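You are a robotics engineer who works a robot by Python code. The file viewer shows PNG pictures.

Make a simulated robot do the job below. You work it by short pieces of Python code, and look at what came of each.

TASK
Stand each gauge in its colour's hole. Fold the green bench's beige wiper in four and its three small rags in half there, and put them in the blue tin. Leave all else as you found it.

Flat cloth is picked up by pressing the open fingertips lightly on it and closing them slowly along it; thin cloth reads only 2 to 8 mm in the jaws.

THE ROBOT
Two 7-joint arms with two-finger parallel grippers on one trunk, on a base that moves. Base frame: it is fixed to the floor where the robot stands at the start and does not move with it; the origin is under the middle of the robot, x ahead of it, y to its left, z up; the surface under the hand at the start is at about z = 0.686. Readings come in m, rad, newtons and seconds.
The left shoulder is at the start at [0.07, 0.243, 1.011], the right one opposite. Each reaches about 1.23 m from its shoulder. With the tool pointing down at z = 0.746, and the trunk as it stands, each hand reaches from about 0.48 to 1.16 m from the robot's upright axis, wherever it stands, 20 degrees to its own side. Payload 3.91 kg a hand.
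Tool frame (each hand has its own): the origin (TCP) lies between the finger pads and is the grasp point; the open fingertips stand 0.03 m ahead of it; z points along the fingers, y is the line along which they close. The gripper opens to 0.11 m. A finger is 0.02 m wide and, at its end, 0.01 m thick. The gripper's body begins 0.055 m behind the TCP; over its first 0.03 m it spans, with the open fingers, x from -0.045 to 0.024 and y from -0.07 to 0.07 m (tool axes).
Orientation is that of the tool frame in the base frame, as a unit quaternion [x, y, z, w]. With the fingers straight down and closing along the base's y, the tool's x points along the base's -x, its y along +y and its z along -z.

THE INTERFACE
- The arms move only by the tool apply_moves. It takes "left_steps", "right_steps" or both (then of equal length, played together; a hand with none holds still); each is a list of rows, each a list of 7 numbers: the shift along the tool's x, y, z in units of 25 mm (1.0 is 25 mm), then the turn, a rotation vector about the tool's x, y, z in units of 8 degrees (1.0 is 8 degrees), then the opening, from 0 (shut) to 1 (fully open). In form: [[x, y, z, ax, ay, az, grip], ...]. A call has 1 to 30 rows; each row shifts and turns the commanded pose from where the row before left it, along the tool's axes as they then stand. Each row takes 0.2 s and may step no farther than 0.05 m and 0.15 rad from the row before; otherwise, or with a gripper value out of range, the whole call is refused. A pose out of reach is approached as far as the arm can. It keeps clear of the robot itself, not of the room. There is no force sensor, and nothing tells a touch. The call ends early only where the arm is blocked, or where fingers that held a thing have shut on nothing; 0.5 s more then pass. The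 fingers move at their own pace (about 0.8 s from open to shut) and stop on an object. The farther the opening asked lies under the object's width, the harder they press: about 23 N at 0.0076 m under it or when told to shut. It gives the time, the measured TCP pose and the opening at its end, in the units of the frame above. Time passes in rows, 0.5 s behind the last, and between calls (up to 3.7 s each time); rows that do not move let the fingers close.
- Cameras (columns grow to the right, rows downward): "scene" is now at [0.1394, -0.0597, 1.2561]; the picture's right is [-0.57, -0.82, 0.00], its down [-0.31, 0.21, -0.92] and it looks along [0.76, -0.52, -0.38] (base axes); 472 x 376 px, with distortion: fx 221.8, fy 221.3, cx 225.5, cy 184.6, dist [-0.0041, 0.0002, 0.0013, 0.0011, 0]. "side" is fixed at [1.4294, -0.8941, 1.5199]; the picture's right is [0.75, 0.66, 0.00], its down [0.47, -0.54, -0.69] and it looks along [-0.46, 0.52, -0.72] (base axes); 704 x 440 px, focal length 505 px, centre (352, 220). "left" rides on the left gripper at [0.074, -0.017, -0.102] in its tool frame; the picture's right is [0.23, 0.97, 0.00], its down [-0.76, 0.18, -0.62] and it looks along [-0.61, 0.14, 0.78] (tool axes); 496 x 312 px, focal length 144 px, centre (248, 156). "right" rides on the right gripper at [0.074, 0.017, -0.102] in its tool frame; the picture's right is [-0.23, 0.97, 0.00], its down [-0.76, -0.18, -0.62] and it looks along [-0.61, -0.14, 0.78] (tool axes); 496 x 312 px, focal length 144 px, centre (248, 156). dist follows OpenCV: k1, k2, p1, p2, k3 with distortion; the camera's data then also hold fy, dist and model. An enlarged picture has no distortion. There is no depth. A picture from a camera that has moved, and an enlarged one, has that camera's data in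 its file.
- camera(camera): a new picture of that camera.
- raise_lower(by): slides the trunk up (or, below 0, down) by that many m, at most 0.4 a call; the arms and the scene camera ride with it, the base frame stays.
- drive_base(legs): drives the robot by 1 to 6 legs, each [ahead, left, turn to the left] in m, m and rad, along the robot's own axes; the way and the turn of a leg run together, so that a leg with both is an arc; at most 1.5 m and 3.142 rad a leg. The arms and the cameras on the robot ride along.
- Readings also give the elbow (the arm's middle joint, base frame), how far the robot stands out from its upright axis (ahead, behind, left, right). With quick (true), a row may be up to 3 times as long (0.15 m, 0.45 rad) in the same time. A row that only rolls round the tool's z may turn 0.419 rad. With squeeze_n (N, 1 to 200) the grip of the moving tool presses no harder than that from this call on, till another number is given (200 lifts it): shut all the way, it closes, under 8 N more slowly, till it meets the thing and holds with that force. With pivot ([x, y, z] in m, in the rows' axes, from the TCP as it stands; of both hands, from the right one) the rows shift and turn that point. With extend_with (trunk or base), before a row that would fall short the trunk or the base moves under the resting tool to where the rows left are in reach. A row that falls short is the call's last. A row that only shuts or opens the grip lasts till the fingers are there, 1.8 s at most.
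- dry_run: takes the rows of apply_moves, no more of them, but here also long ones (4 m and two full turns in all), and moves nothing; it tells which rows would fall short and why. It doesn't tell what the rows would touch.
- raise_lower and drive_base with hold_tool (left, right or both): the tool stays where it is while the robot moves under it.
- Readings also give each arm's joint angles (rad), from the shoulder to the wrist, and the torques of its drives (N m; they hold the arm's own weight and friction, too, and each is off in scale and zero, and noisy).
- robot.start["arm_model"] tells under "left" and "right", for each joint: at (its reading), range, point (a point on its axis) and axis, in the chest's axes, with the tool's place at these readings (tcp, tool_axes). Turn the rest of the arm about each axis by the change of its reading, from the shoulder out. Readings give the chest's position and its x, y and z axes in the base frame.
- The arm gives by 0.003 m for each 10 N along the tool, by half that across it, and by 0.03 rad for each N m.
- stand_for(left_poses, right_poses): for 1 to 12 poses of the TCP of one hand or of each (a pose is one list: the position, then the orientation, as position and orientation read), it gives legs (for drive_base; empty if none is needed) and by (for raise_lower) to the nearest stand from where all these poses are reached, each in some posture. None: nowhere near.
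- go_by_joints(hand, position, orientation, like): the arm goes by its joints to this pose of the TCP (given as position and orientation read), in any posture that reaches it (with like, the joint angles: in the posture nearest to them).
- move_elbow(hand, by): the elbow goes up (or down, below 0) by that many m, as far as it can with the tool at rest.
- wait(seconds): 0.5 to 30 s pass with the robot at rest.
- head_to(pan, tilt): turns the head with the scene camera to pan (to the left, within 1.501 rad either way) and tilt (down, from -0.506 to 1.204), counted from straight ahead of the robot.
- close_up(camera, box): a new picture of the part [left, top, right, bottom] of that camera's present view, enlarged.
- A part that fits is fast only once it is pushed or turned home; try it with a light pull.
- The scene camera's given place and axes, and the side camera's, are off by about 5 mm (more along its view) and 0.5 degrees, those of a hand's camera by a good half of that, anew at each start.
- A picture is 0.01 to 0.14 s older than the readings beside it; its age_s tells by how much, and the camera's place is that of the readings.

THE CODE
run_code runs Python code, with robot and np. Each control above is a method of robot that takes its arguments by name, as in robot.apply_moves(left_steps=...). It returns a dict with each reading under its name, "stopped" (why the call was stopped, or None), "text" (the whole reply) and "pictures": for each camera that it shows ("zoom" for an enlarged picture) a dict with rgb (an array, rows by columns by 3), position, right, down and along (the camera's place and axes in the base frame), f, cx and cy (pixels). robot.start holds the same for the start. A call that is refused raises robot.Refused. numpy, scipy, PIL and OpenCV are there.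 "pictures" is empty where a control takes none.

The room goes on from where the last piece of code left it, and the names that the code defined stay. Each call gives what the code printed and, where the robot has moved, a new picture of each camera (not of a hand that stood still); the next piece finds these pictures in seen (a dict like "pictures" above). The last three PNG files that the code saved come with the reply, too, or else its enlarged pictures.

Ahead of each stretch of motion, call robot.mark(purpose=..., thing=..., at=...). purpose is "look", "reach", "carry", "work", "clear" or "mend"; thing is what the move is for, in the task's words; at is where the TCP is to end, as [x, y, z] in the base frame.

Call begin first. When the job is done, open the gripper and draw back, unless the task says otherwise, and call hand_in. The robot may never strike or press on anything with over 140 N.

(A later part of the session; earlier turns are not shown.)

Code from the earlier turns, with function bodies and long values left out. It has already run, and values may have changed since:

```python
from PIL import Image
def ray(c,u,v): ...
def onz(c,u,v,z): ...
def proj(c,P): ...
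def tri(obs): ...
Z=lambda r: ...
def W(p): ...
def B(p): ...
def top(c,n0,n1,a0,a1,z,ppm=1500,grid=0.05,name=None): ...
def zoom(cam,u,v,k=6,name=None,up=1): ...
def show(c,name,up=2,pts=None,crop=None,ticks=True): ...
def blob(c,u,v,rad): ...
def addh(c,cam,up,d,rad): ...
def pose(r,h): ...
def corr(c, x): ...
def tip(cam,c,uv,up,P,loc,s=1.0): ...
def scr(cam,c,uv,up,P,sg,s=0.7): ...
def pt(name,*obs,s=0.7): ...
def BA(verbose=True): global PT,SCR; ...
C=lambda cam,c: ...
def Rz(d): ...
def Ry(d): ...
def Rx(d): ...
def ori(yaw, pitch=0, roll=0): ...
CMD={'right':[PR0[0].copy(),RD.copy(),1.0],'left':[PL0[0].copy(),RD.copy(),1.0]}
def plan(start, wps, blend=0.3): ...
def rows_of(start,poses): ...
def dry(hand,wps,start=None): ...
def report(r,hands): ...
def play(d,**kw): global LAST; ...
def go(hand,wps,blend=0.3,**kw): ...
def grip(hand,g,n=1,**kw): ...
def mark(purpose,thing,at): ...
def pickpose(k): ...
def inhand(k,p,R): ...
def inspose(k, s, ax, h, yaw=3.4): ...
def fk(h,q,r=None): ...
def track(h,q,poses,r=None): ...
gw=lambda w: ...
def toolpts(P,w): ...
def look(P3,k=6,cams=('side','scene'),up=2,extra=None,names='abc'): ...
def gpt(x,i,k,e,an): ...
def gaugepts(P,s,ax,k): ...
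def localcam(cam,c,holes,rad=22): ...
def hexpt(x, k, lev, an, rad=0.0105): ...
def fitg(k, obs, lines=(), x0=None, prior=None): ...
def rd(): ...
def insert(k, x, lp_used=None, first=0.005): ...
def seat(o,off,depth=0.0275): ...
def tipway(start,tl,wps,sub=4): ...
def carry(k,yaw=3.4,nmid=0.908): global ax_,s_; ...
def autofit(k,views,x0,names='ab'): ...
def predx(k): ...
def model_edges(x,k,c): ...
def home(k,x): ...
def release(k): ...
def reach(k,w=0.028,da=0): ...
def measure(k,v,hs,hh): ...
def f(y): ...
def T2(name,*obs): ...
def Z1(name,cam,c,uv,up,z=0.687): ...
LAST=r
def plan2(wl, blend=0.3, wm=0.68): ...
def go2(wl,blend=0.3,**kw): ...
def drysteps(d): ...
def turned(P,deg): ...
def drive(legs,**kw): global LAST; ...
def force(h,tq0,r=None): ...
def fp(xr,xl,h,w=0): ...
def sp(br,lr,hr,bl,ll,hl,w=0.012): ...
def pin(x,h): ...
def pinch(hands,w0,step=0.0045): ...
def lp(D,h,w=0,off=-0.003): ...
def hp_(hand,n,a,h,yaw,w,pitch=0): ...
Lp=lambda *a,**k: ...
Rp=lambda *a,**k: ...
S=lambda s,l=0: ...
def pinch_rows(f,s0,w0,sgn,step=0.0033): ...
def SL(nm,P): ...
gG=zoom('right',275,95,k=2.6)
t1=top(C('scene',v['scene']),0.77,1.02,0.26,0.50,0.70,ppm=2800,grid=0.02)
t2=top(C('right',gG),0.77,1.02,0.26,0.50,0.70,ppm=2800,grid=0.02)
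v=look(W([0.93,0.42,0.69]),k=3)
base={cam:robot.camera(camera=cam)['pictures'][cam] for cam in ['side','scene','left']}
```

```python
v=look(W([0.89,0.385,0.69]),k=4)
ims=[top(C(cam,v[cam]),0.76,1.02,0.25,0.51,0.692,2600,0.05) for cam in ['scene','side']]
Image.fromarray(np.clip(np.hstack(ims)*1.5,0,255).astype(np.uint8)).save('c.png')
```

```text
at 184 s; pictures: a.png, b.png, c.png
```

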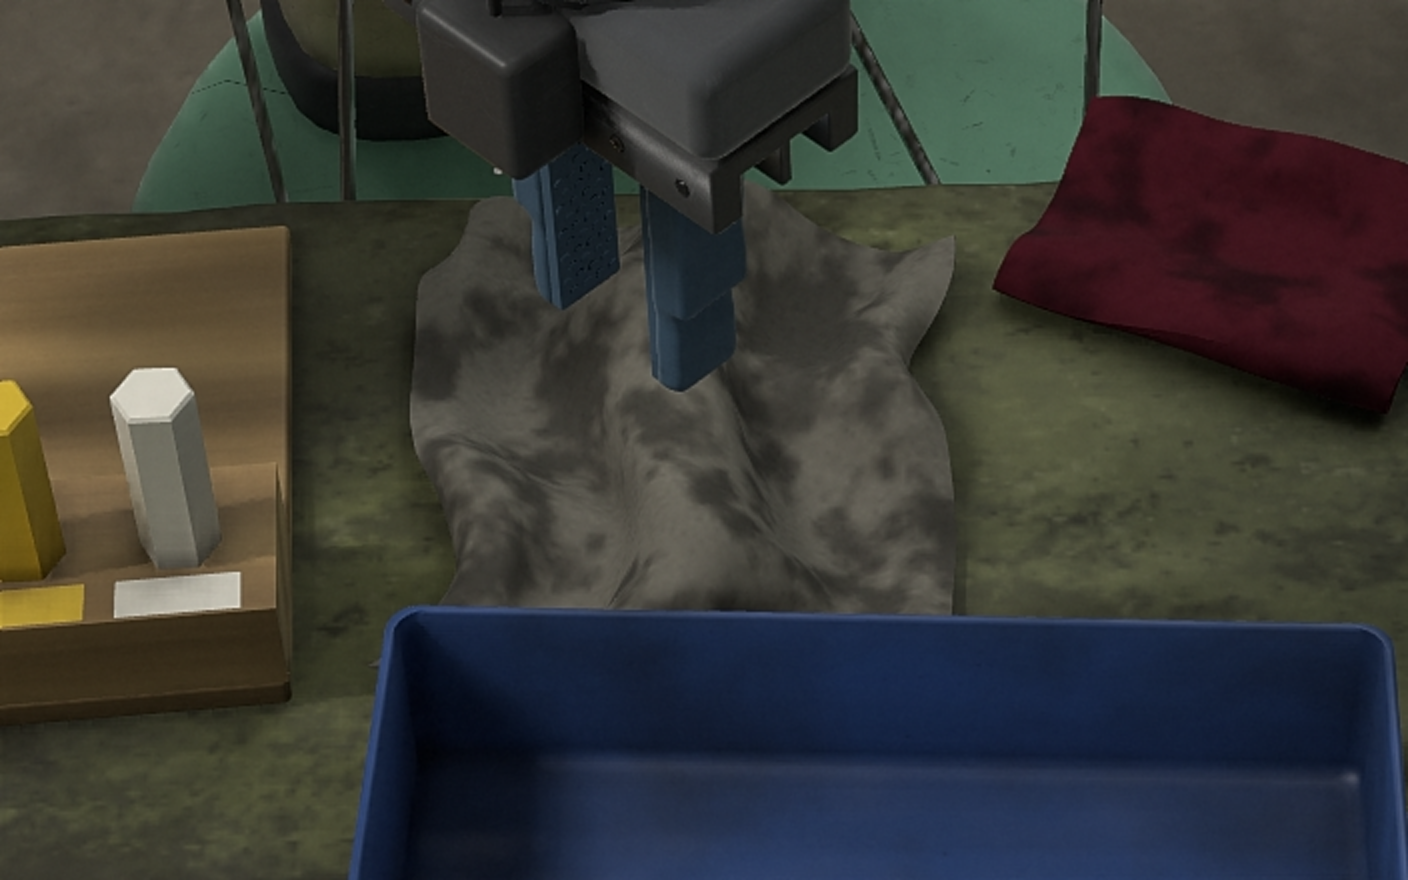

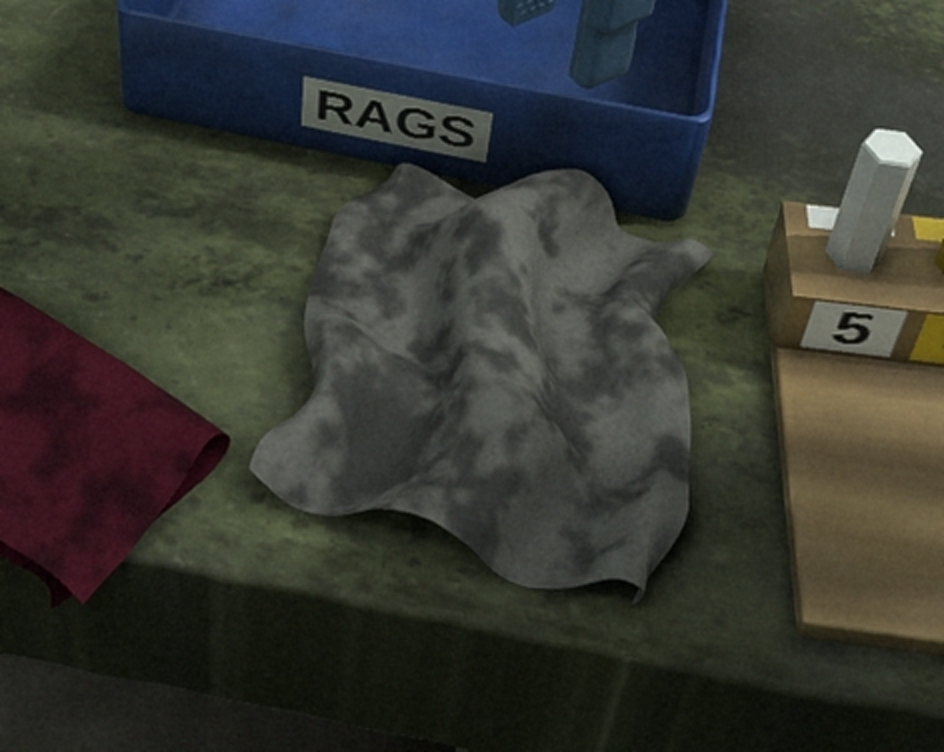

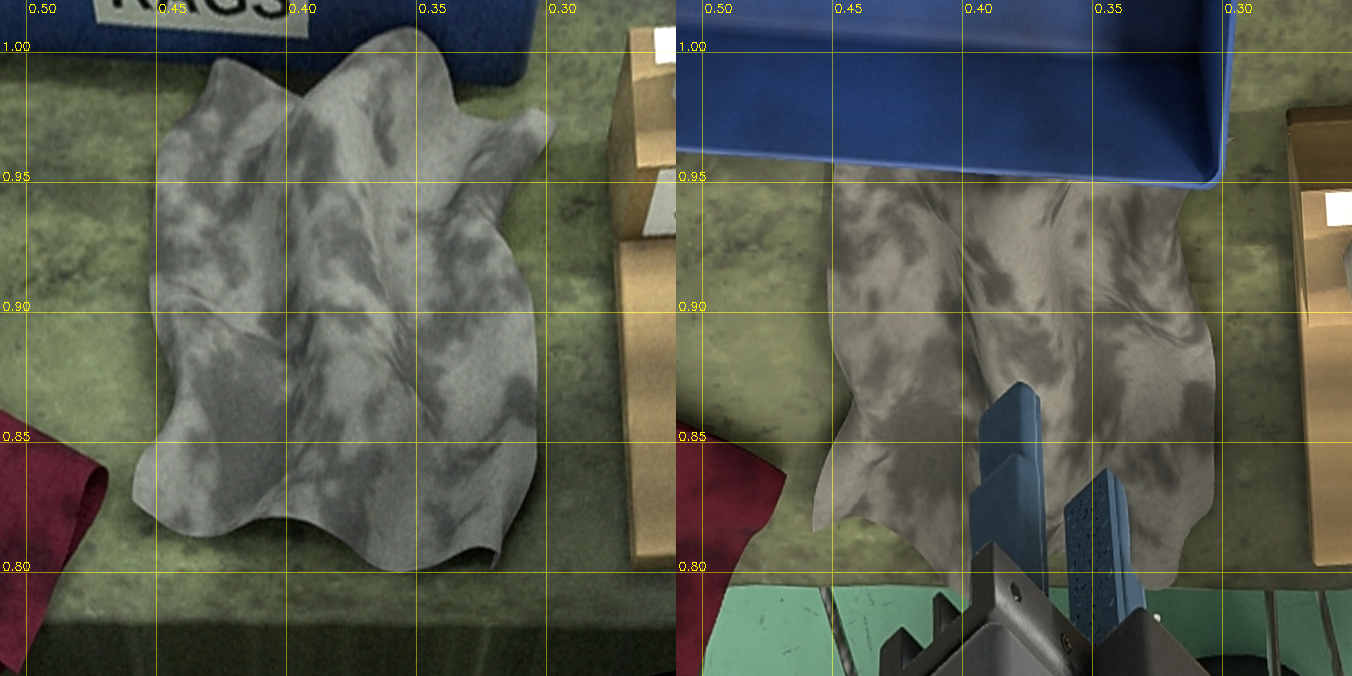

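```python
def spread(n,a,yaw,h=0.0032,w0=0.006,w1=0.07,dn=0,da=0,k=4,hand=Lp):
    return [hand(n+dn*i/k,a+da*i/k,h,yaw,w0+(w1-w0)*i/k) for i in range(1,k+1)]
mark('work','grey rag',Lp(0.94,0.376,0.0032,0,0.07)[0])
p=plan2([({'left':Lp(0.94,0.377,0.045,0,0.006)},0.15),({'left':Lp(0.94,0.377,0.010,0,0.006)},0.08),({'left':Lp(0.94,0.377,0.0032,0,0.006)},0.03)],0.2)['left']
p+=spread(0.94,0.377,0,da=-0.004,dn=-0.002)
p+=[Lp(0.9375,0.3725,0.0034,0,0.07)]
drysteps({'left':p})
r=play({'left':p})
r=go2([({'left':Lp(0.932,0.373,0.03,0,0.07)},0.1),({'left':Lp(0.90,0.377,0.045,0,0.03)},0.12),({'left':Lp(0.85,0.38,0.045,0,0.006)},0.12)])
v=look(W([0.89,0.385,0.69]),k=4)
ims=[top(C(cam,v[cam]),0.76,1.02,0.25,0.51,0.692,2600,0.05) for cam in ['scene','side']]
Image.fromarray(np.clip(np.hstack(ims)*1.5,0,255).astype(np.uint8)).save('c.png')
```

```text
every row is in reach
left B [0.9376 0.3731 0.7181] err mm [0.1191 0.5852 0.7   ] rot err deg [ 0.0448 -0.1055  0.0993] w 0.0691 elbow [0.7646 0.8464 0.923 ] q [1.408, 0.18, -1.592, 1.833, 1.395, -1.56, 1.309]
t 187.1 stopped None chest [0.4713, 0.0236, 1.0102]
left B [0.8499 0.3803 0.7587] err mm [-0.1299  0.2523 -0.3   ] rot err deg [ 0.0895 -0.2109  0.0993] w 0.0056 elbow [0.7528 0.8731 0.939 ] q [1.435, 0.236, -1.564, 2.051, 1.433, -1.609, 1.466]
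t 188.8 stopped None chest [0.4713, 0.0237, 1.0099]
at 189 s; pictures: scene, left, side, a.png, b.png, c.png
```

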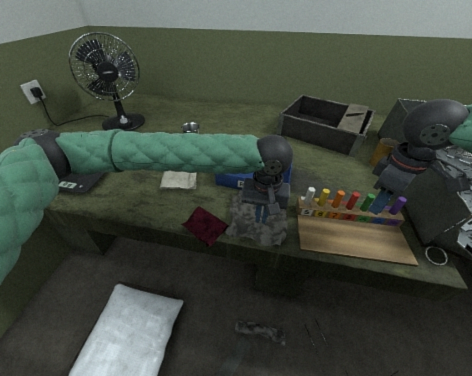

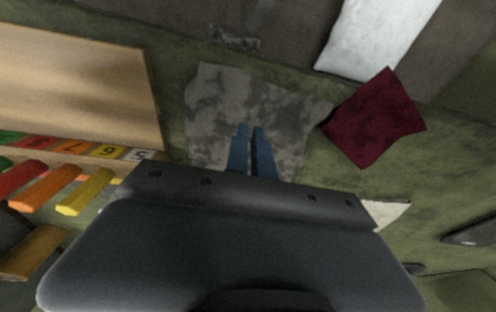

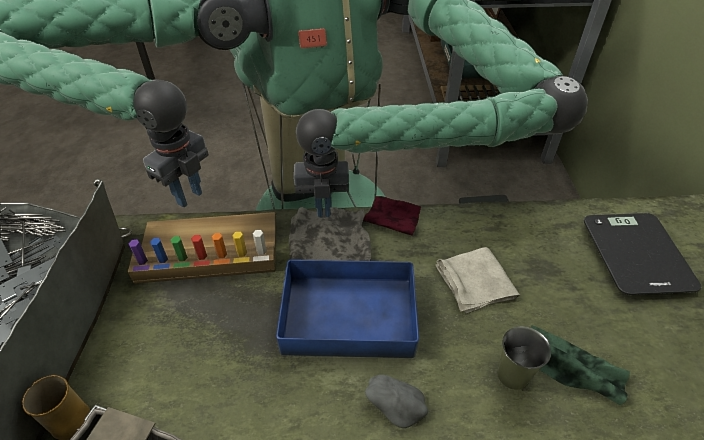

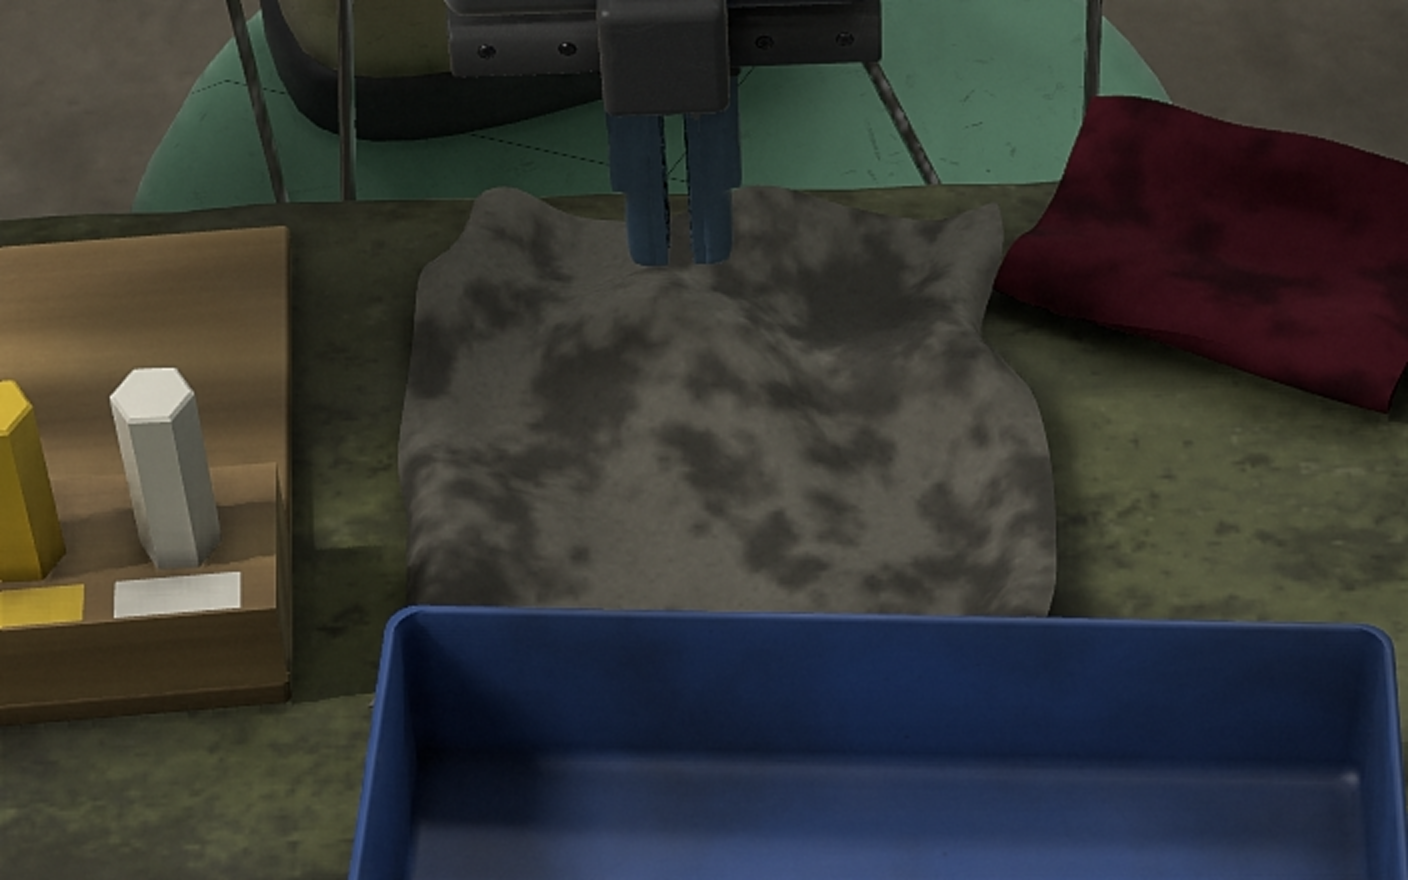

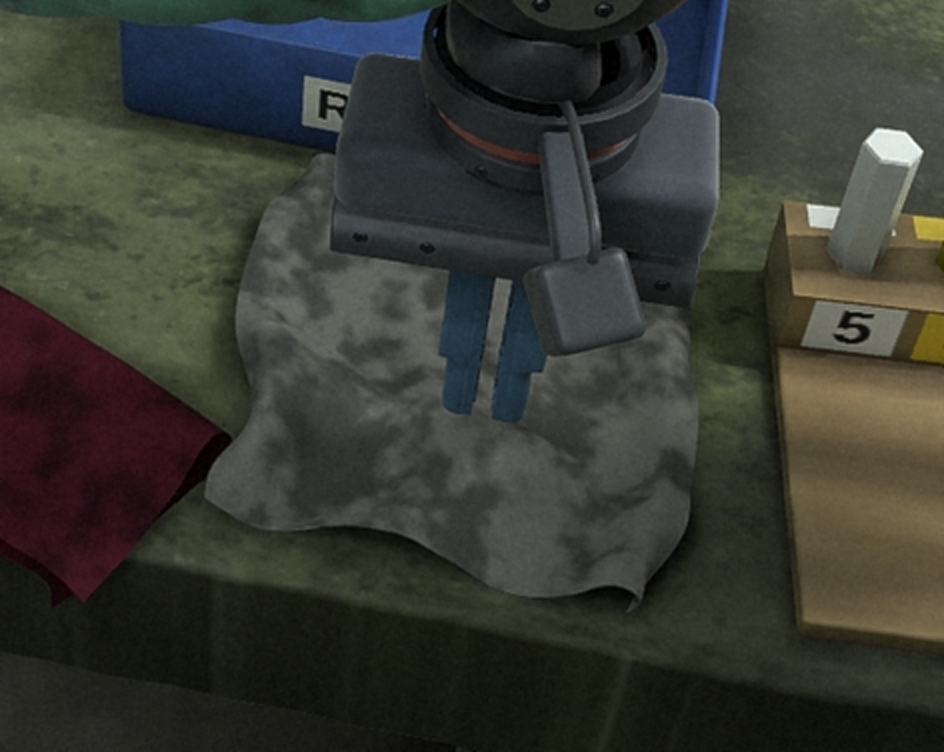

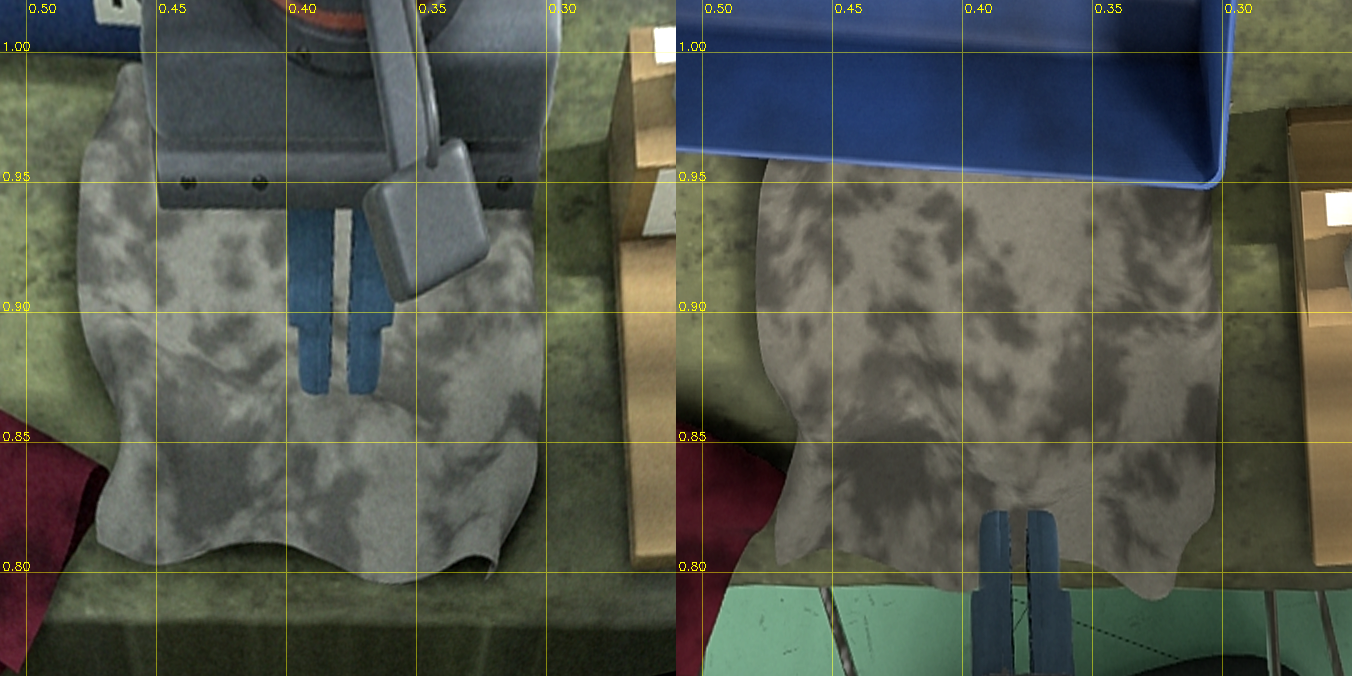

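```python
v=look(W([0.815,0.335,0.69]),k=8,cams=('side','scene','left'))
```

```text
at 189 s; pictures: a.png, b.png, c.png
```

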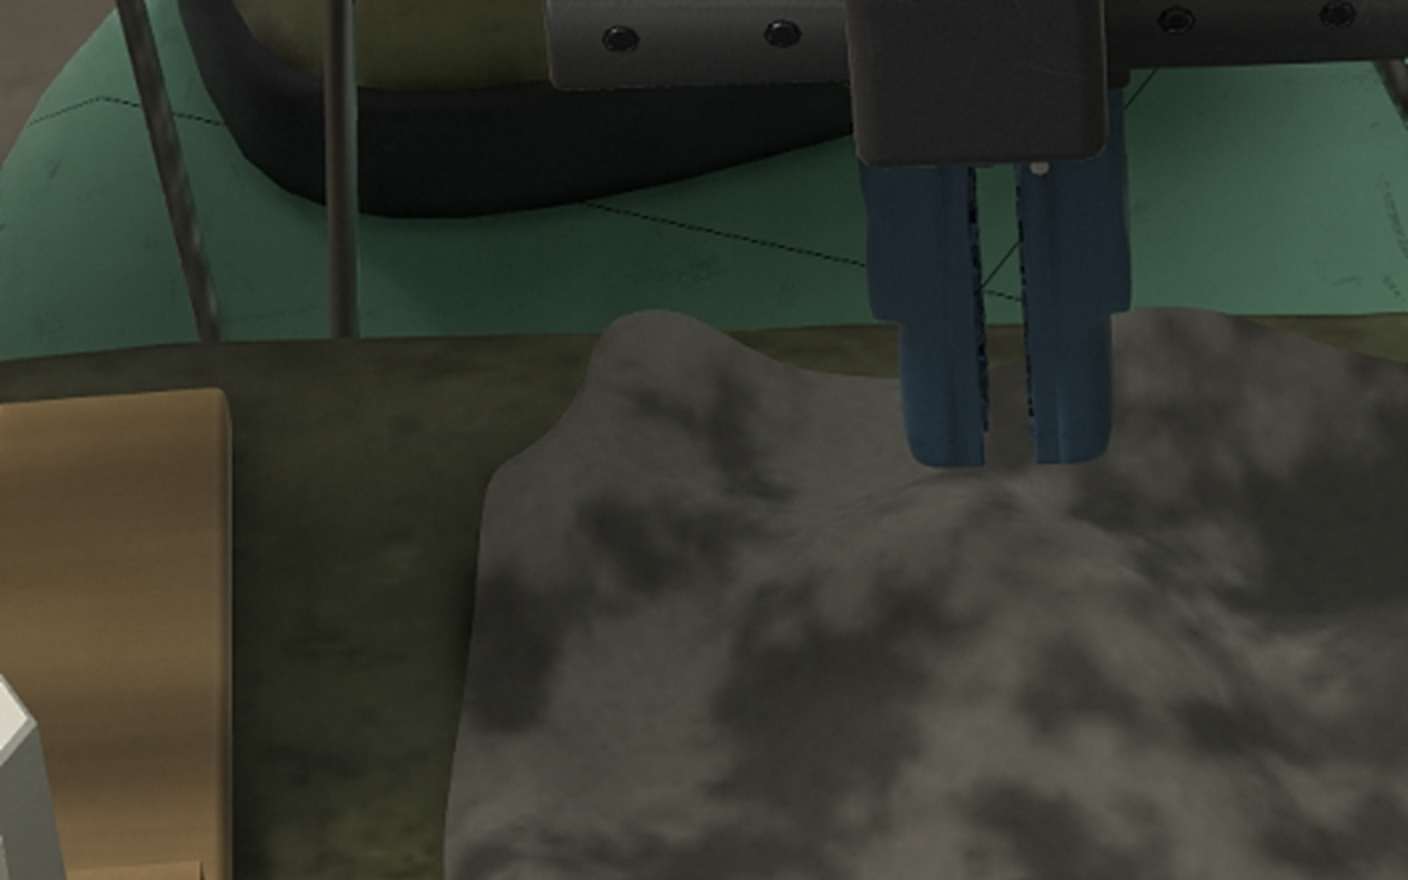

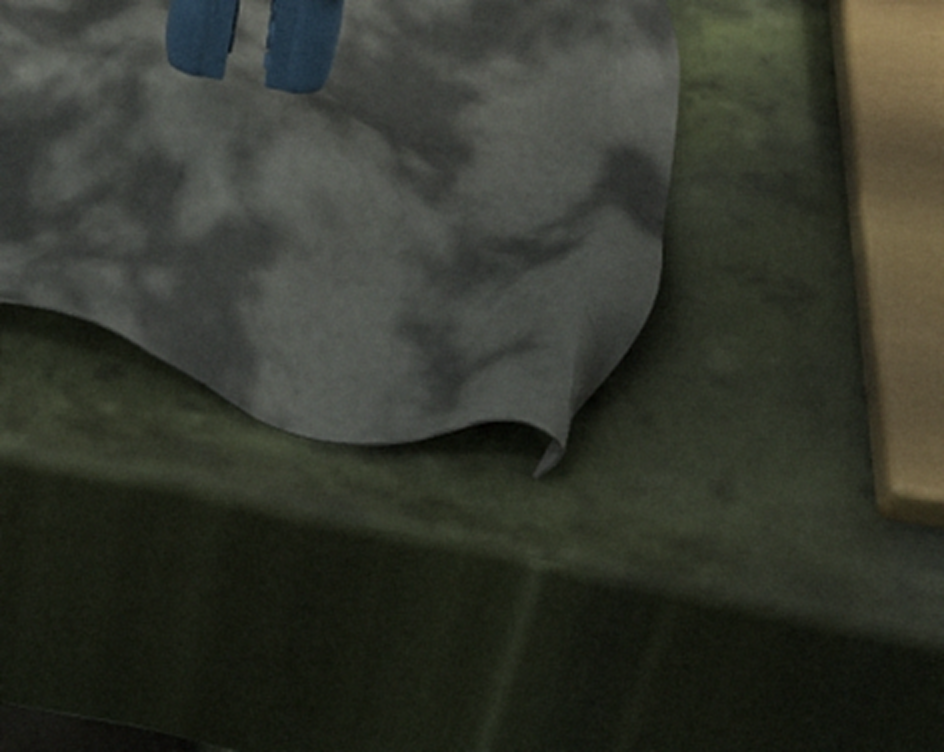

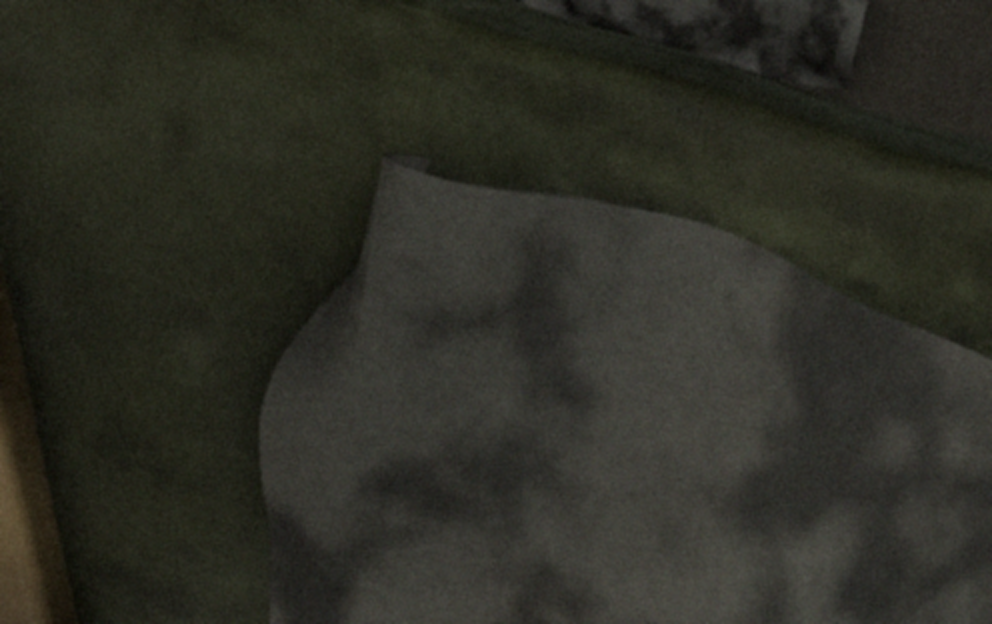

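```python
aR,aL=0.342,0.455
wl=[({'left':Lp(0.835,0.45,0.05,-45,0.018),'right':Rp(0.83,0.22,0.10,75,0.026)},0.15),
    ({'left':Lp(0.823,aL,0.03,-90,0.026),'right':Rp(0.819,aR,0.03,90,0.026)},0.15)]
d=plan2(wl)
# test the whole fold for reach, too
d2={h:list(x) for h,x in d.items()}
for n,h,ar,al in [(0.83,0,aR,aL),(0.85,0.045,0.338,0.459),(0.89,0.06,0.336,0.462),(0.93,0.045,0.336,0.462),(0.95,0.014,0.336,0.462)]:
    d2['left'].append(Lp(n,al,h,-90,0));d2['right'].append(Rp(n,ar,h,90,0))
r=drysteps(d2)
if 'every row' in r['text']:
    mark('reach','grey rag',Lp(0.823,aL,0.0,-90,0.026)[0])
    r=play(d)
    v=look(W([0.82,0.395,0.69]),k=5)
    ims=[top(C(cam,v[cam]),0.76,1.02,0.25,0.51,0.689,2600,0.05) for cam in ['scene','side']]
    Image.fromarray(np.clip(np.hstack(ims)*1.5,0,255).astype(np.uint8)).save('c.png')
```

```text
right hand would fall short: row 5, 6 (row 5: joint 4 at its end (1 is at the shoulder); short by 0.017 m and 0.052 rad; another posture of the arm reaches the last pose; with extend_with the robot looks for a place from which the rows are in reach)
at 189 s; pictures: scene, side
```

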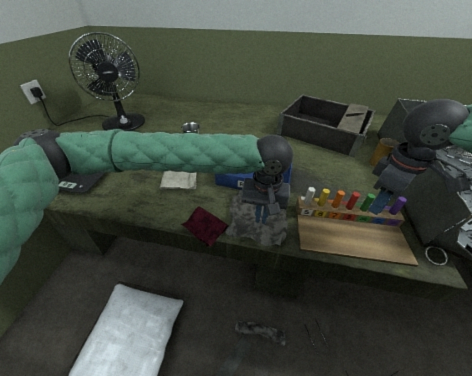

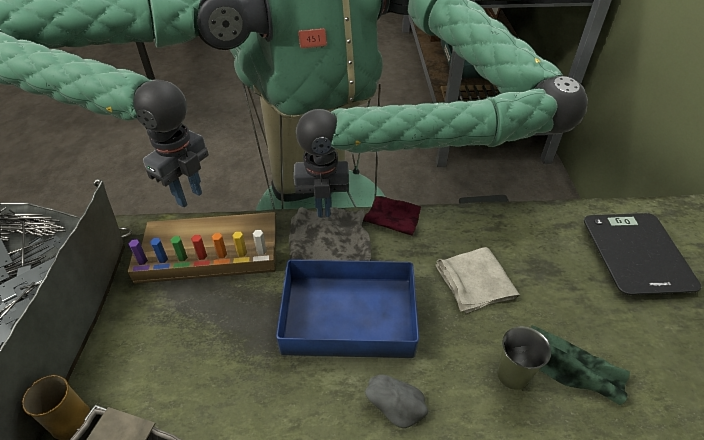

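```python
wl=[({'left':Lp(0.835,0.45,0.05,-45,0.018),'right':Rp(0.87,0.235,0.08,75,0.026)},0.15),
    ({'left':Lp(0.823,aL,0.03,-90,0.026),'right':Rp(0.819,aR,0.03,90,0.026)},0.15)]
d=plan2(wl)
d2={h:list(x) for h,x in d.items()}
for n,h,ar,al in [(0.83,0,aR,aL),(0.85,0.045,0.338,0.459),(0.89,0.06,0.336,0.462),(0.93,0.045,0.336,0.462),(0.95,0.014,0.336,0.462)]:
    d2['left'].append(Lp(n,al,h,-90,0));d2['right'].append(Rp(n,ar,h,90,0))
r=drysteps(d2)
if 'every row' in r['text']:
    mark('reach','grey rag',Lp(0.823,aL,0.0,-90,0.026)[0])
    r=play(d)
    v=look(W([0.82,0.395,0.69]),k=5)
    ims=[top(C(cam,v[cam]),0.76,1.02,0.25,0.51,0.689,2600,0.05) for cam in ['scene','side']]
    Image.fromarray(np.clip(np.hstack(ims)*1.5,0,255).astype(np.uint8)).save('c.png')
```

```text
every row is in reach
left B [0.8229 0.4551 0.7444] err mm [-0.1082  0.0997  0.4   ] rot err deg [-0.1695  0.1921 -0.2057] w 0.0263 elbow [0.7091 0.943  0.961 ] q [1.478, 0.387, -1.634, 2.161, 1.442, -1.534, -0.145]
right B [0.8184 0.3411 0.7454] err mm [-0.5538 -0.9102 -0.4   ] rot err deg [-0.2125  0.0858 -0.2057] w 0.0274 elbow [ 0.8939 -0.0389  1.256 ] q [-0.89, 2.443, 0.607, 2.475, 1.534, -0.892, 0.321]
t 192.0 stopped None chest [0.4736, 0.0251, 1.0097]
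at 192 s; pictures: scene, right, left, side, a.png, b.png, c.png
```

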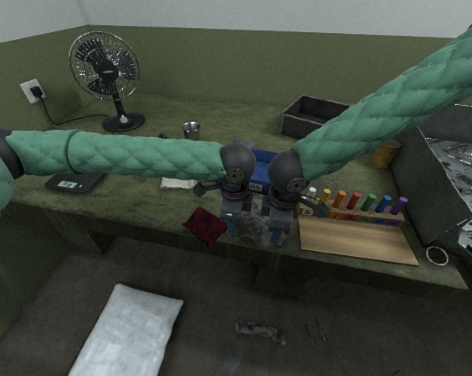

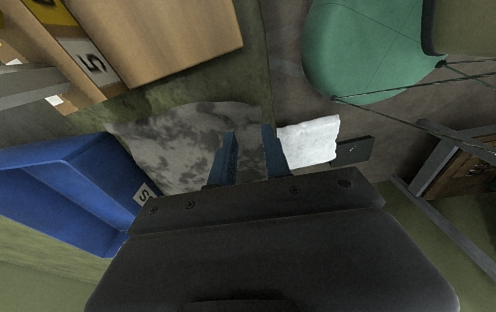

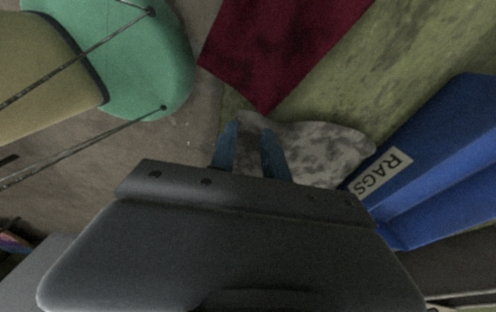

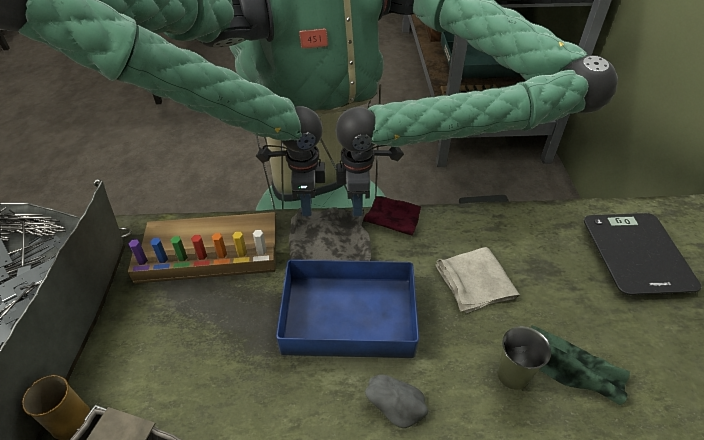

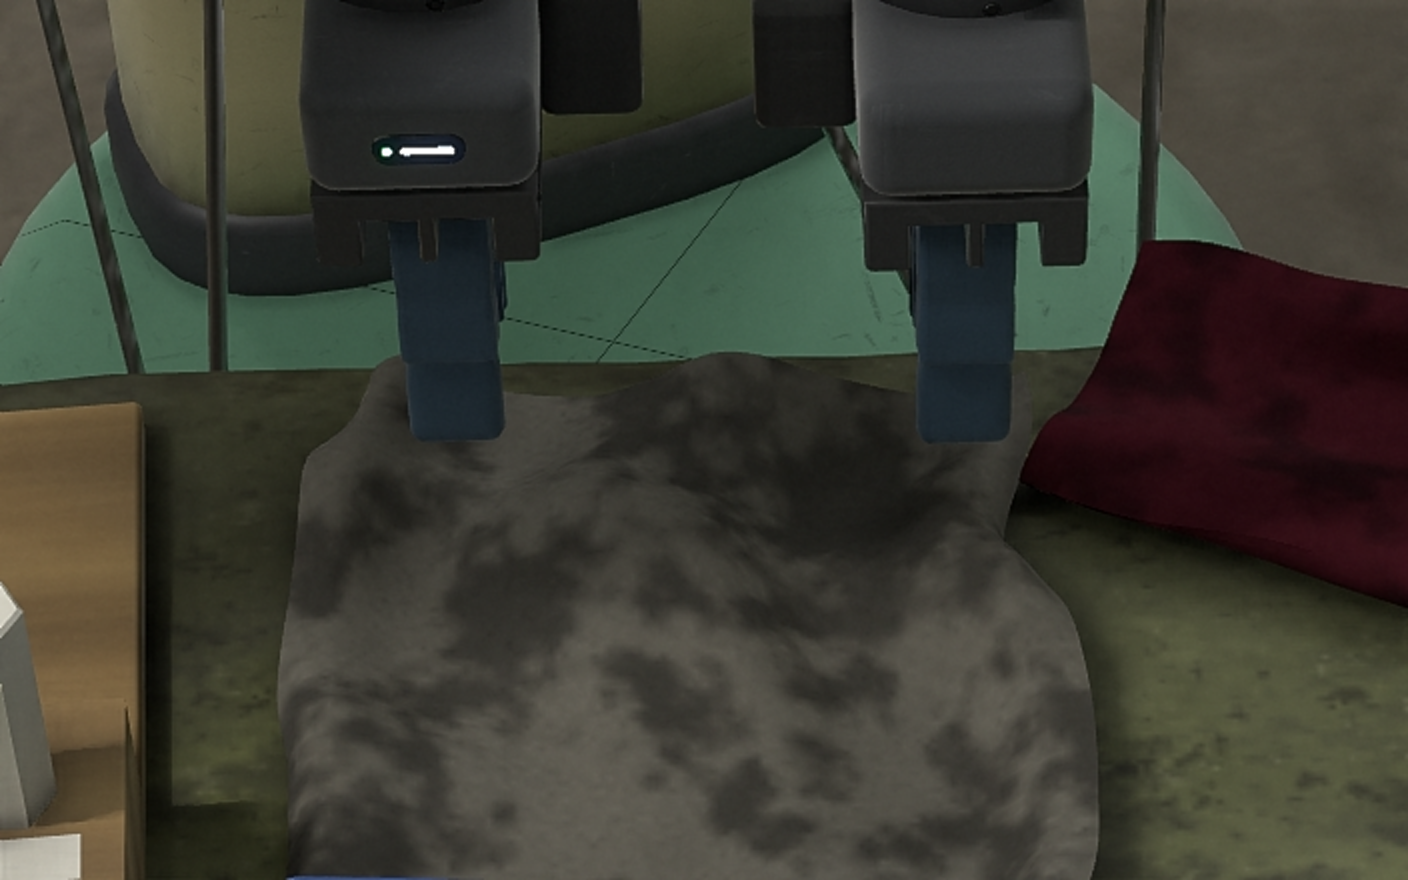

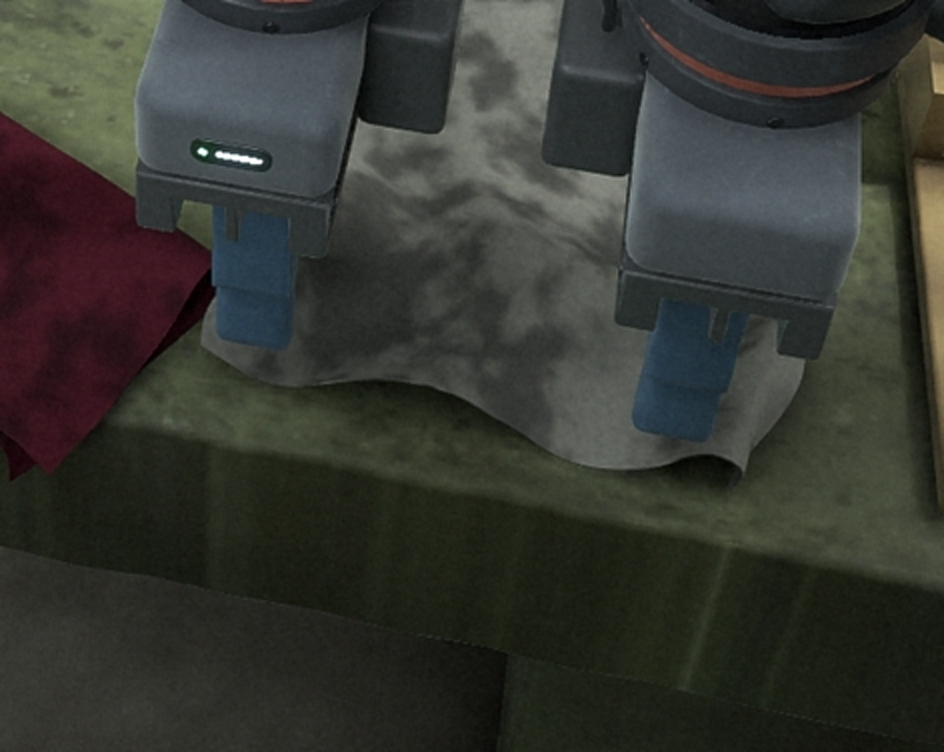

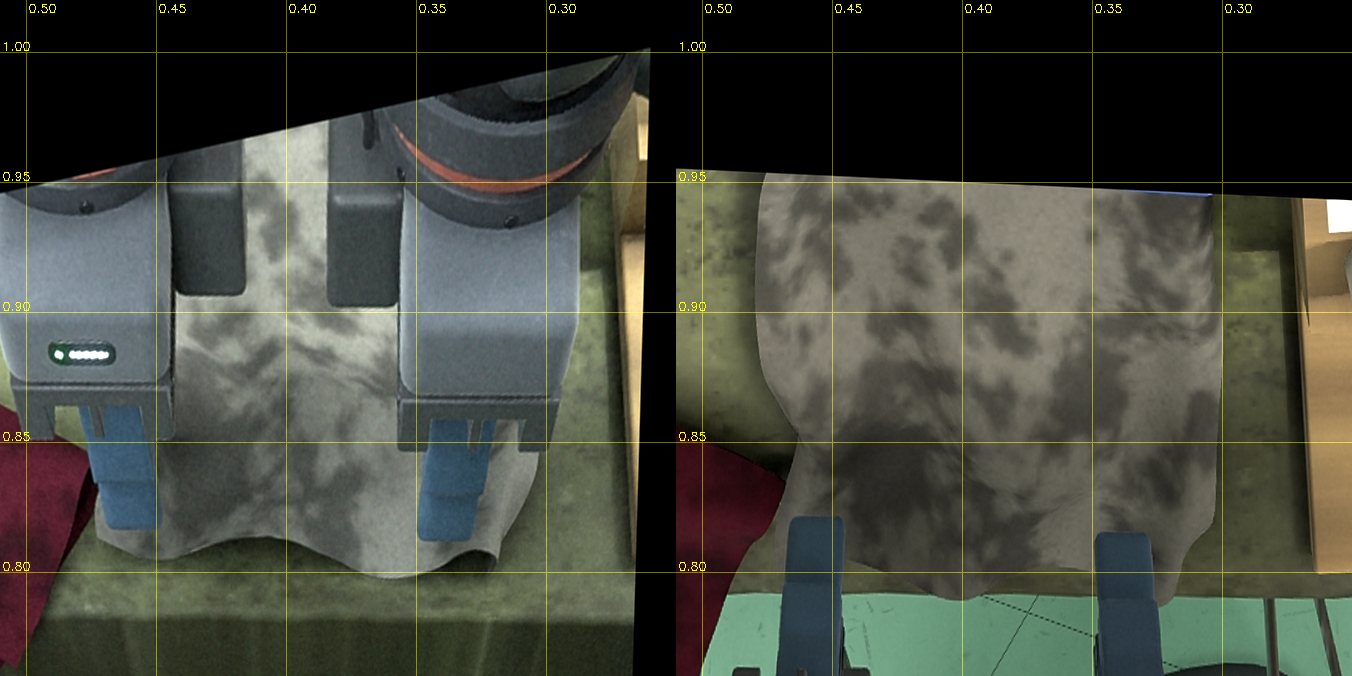

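```python
aL=0.454
nL,nR=0.823,0.819
hL,hR=0.0,-0.001
d=plan2([({'left':Lp(nL,aL,0.008,-90,0.026),'right':Rp(nR,aR,0.008,90,0.026)},0.07),({'left':Lp(nL,aL,hL,-90,0.026),'right':Rp(nR,aR,hR,90,0.026)},0.025)],0.2)
d['left']+=[Lp(nL,aL,hL-0.0001,-90,0.026)];d['right']+=[Rp(nR,aR,hR-0.0001,90,0.026)]
d['left']+=pinch_rows(lambda s,w:Lp(s,aL,hL,-90,w),nL,0.026,1)
d['right']+=pinch_rows(lambda s,w:Rp(s,aR,hR,90,w),nR,0.026,1)
d['left']+=[d['left'][-1]];d['right']+=[d['right'][-1]]
r=play(d)
print(r['left_width'],r['right_width'])
v=look(W([0.83,0.395,0.70]),k=5)
```

```text
left B [0.8337 0.454  0.7179] err mm [-1.0896  0.0147  3.9   ] rot err deg [-0.1062  0.0429 -0.2057] w 0.0 elbow [0.7106 0.9389 0.945 ] q [1.449, 0.379, -1.658, 2.126, 1.396, -1.517, -0.166]
right B [0.8297 0.3422 0.7171] err mm [-1.0786  0.2052  2.3   ] rot err deg [ 0.1287  0.3186 -0.0994] w 0.0032 elbow [ 0.9086 -0.0308  1.236 ] q [-0.951, 2.45, 0.59, 2.438, 1.477, -0.867, 0.326]
t 194.8 stopped None chest [0.4731, 0.0262, 1.0109]
0.0 0.0032
at 195 s; pictures: scene, right, left, side, a.png, b.png
```

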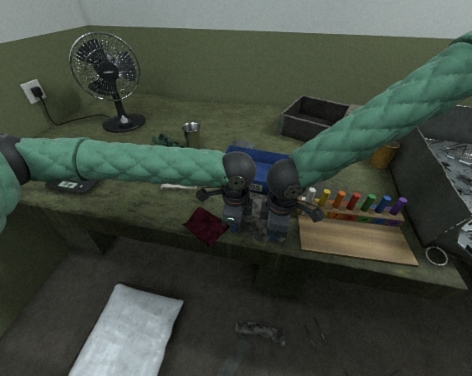

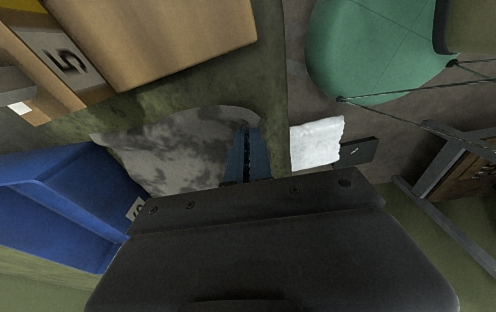

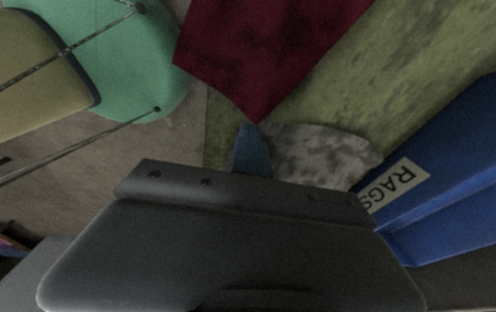

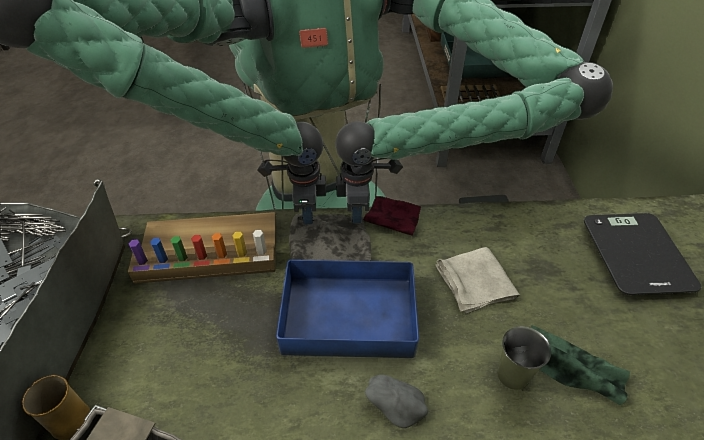

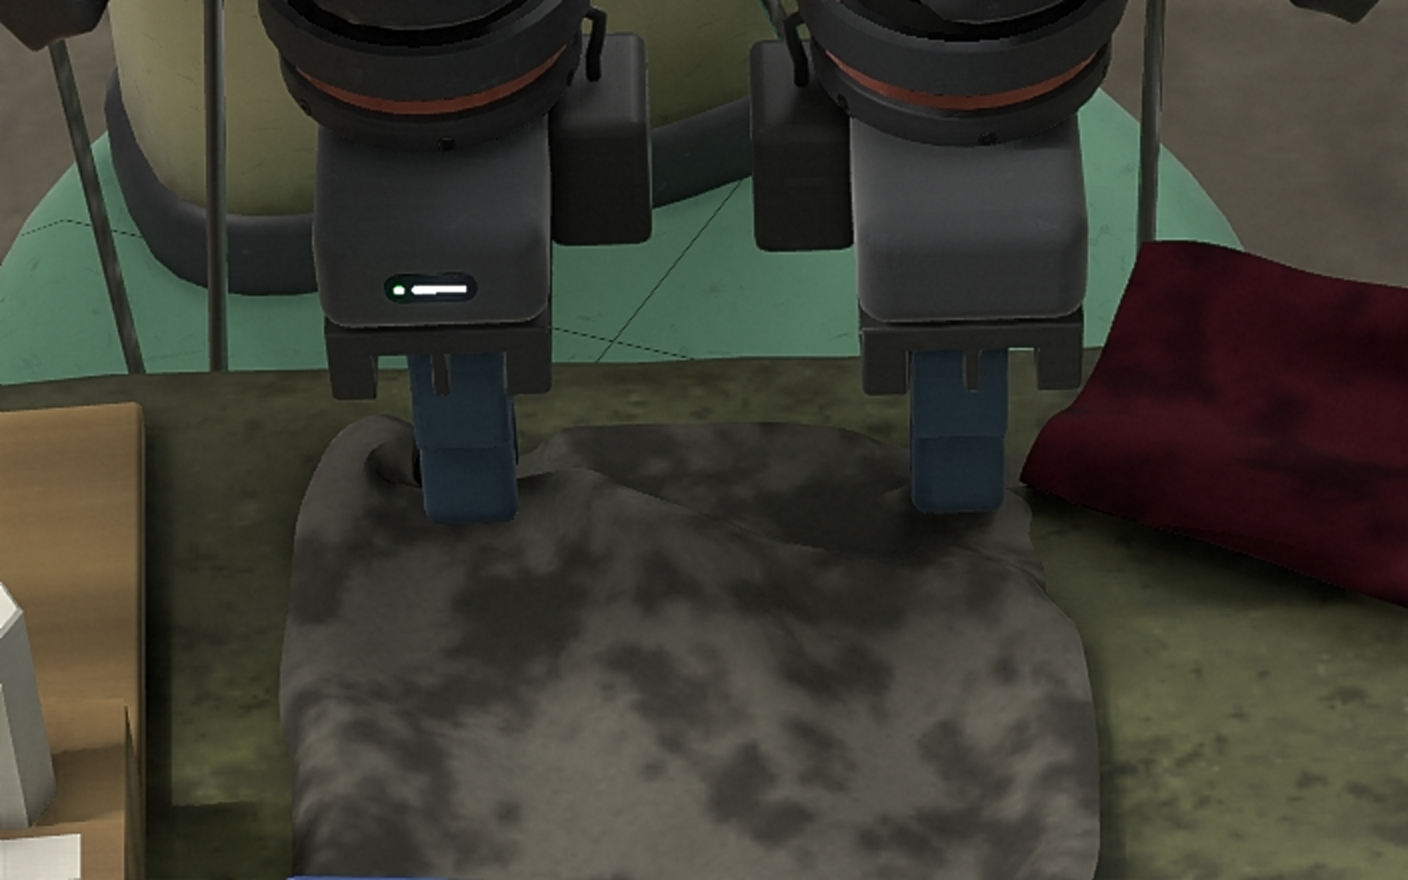

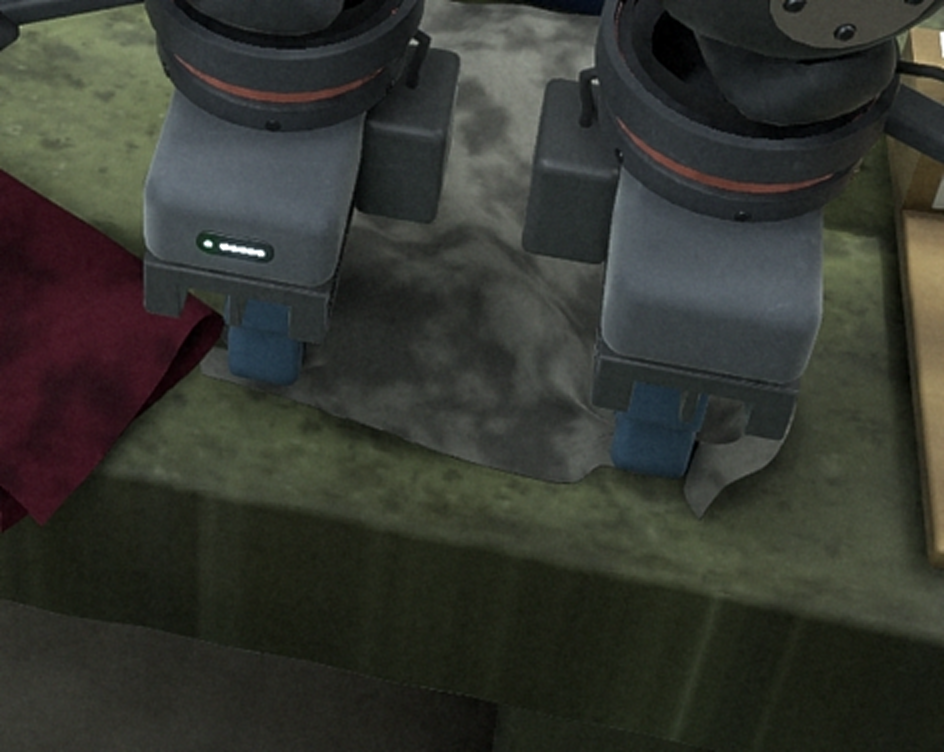

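```python
v=look(W([0.84,0.455,0.69]),k=8,cams=('side','scene','left'))
print(LAST['text'])
```

```text
time_s: 194.8
left_position: [0.9057, -0.2843, 0.7179]
left_orientation: [0.928, 0.373, -0.001, 0.0]
left_width: 0.0
left_joint angles: [1.449, 0.379, -1.658, 2.126, 1.396, -1.517, -0.166]
left_joint torques: [39.17, -1.68, 17.66, 4.29, 0.08, 0.68, 0.47]
left_elbow: [1.169, 0.141, 0.945]
right_position: [0.8225, -0.3591, 0.7171]
right_orientation: [-0.374, 0.928, 0.003, 0.0]
right_width: 0.0032
right_joint angles: [-0.951, 2.45, 0.59, 2.438, 1.477, -0.867, 0.326]
right_joint torques: [34.38, 7.9, 7.59, -0.69, -0.29, -0.19, -0.1]
right_elbow: [0.609, -0.675, 1.236]
left joints allow a turn about the tool's z of: [2.793, -3.316]
right joints allow a turn about the tool's z of: [2.618, -2.967]
trunk travel left (down, up): [-0.456, 0.484]
robot x, y, heading: [0.4671, 0.0288, -0.454]
stands out: [0.67, 0.27, 0.48, 0.67]
chest position: [0.4731, 0.0262, 1.0109]
chest axes: [[0.8982, -0.4394, -0.0075], [0.4394, 0.8983, 0.0011], [0.0062, -0.0043, 1.0]]
head pan, tilt: [-0.122, 0.723]
at 195 s; pictures: a.png, b.png, c.png
```

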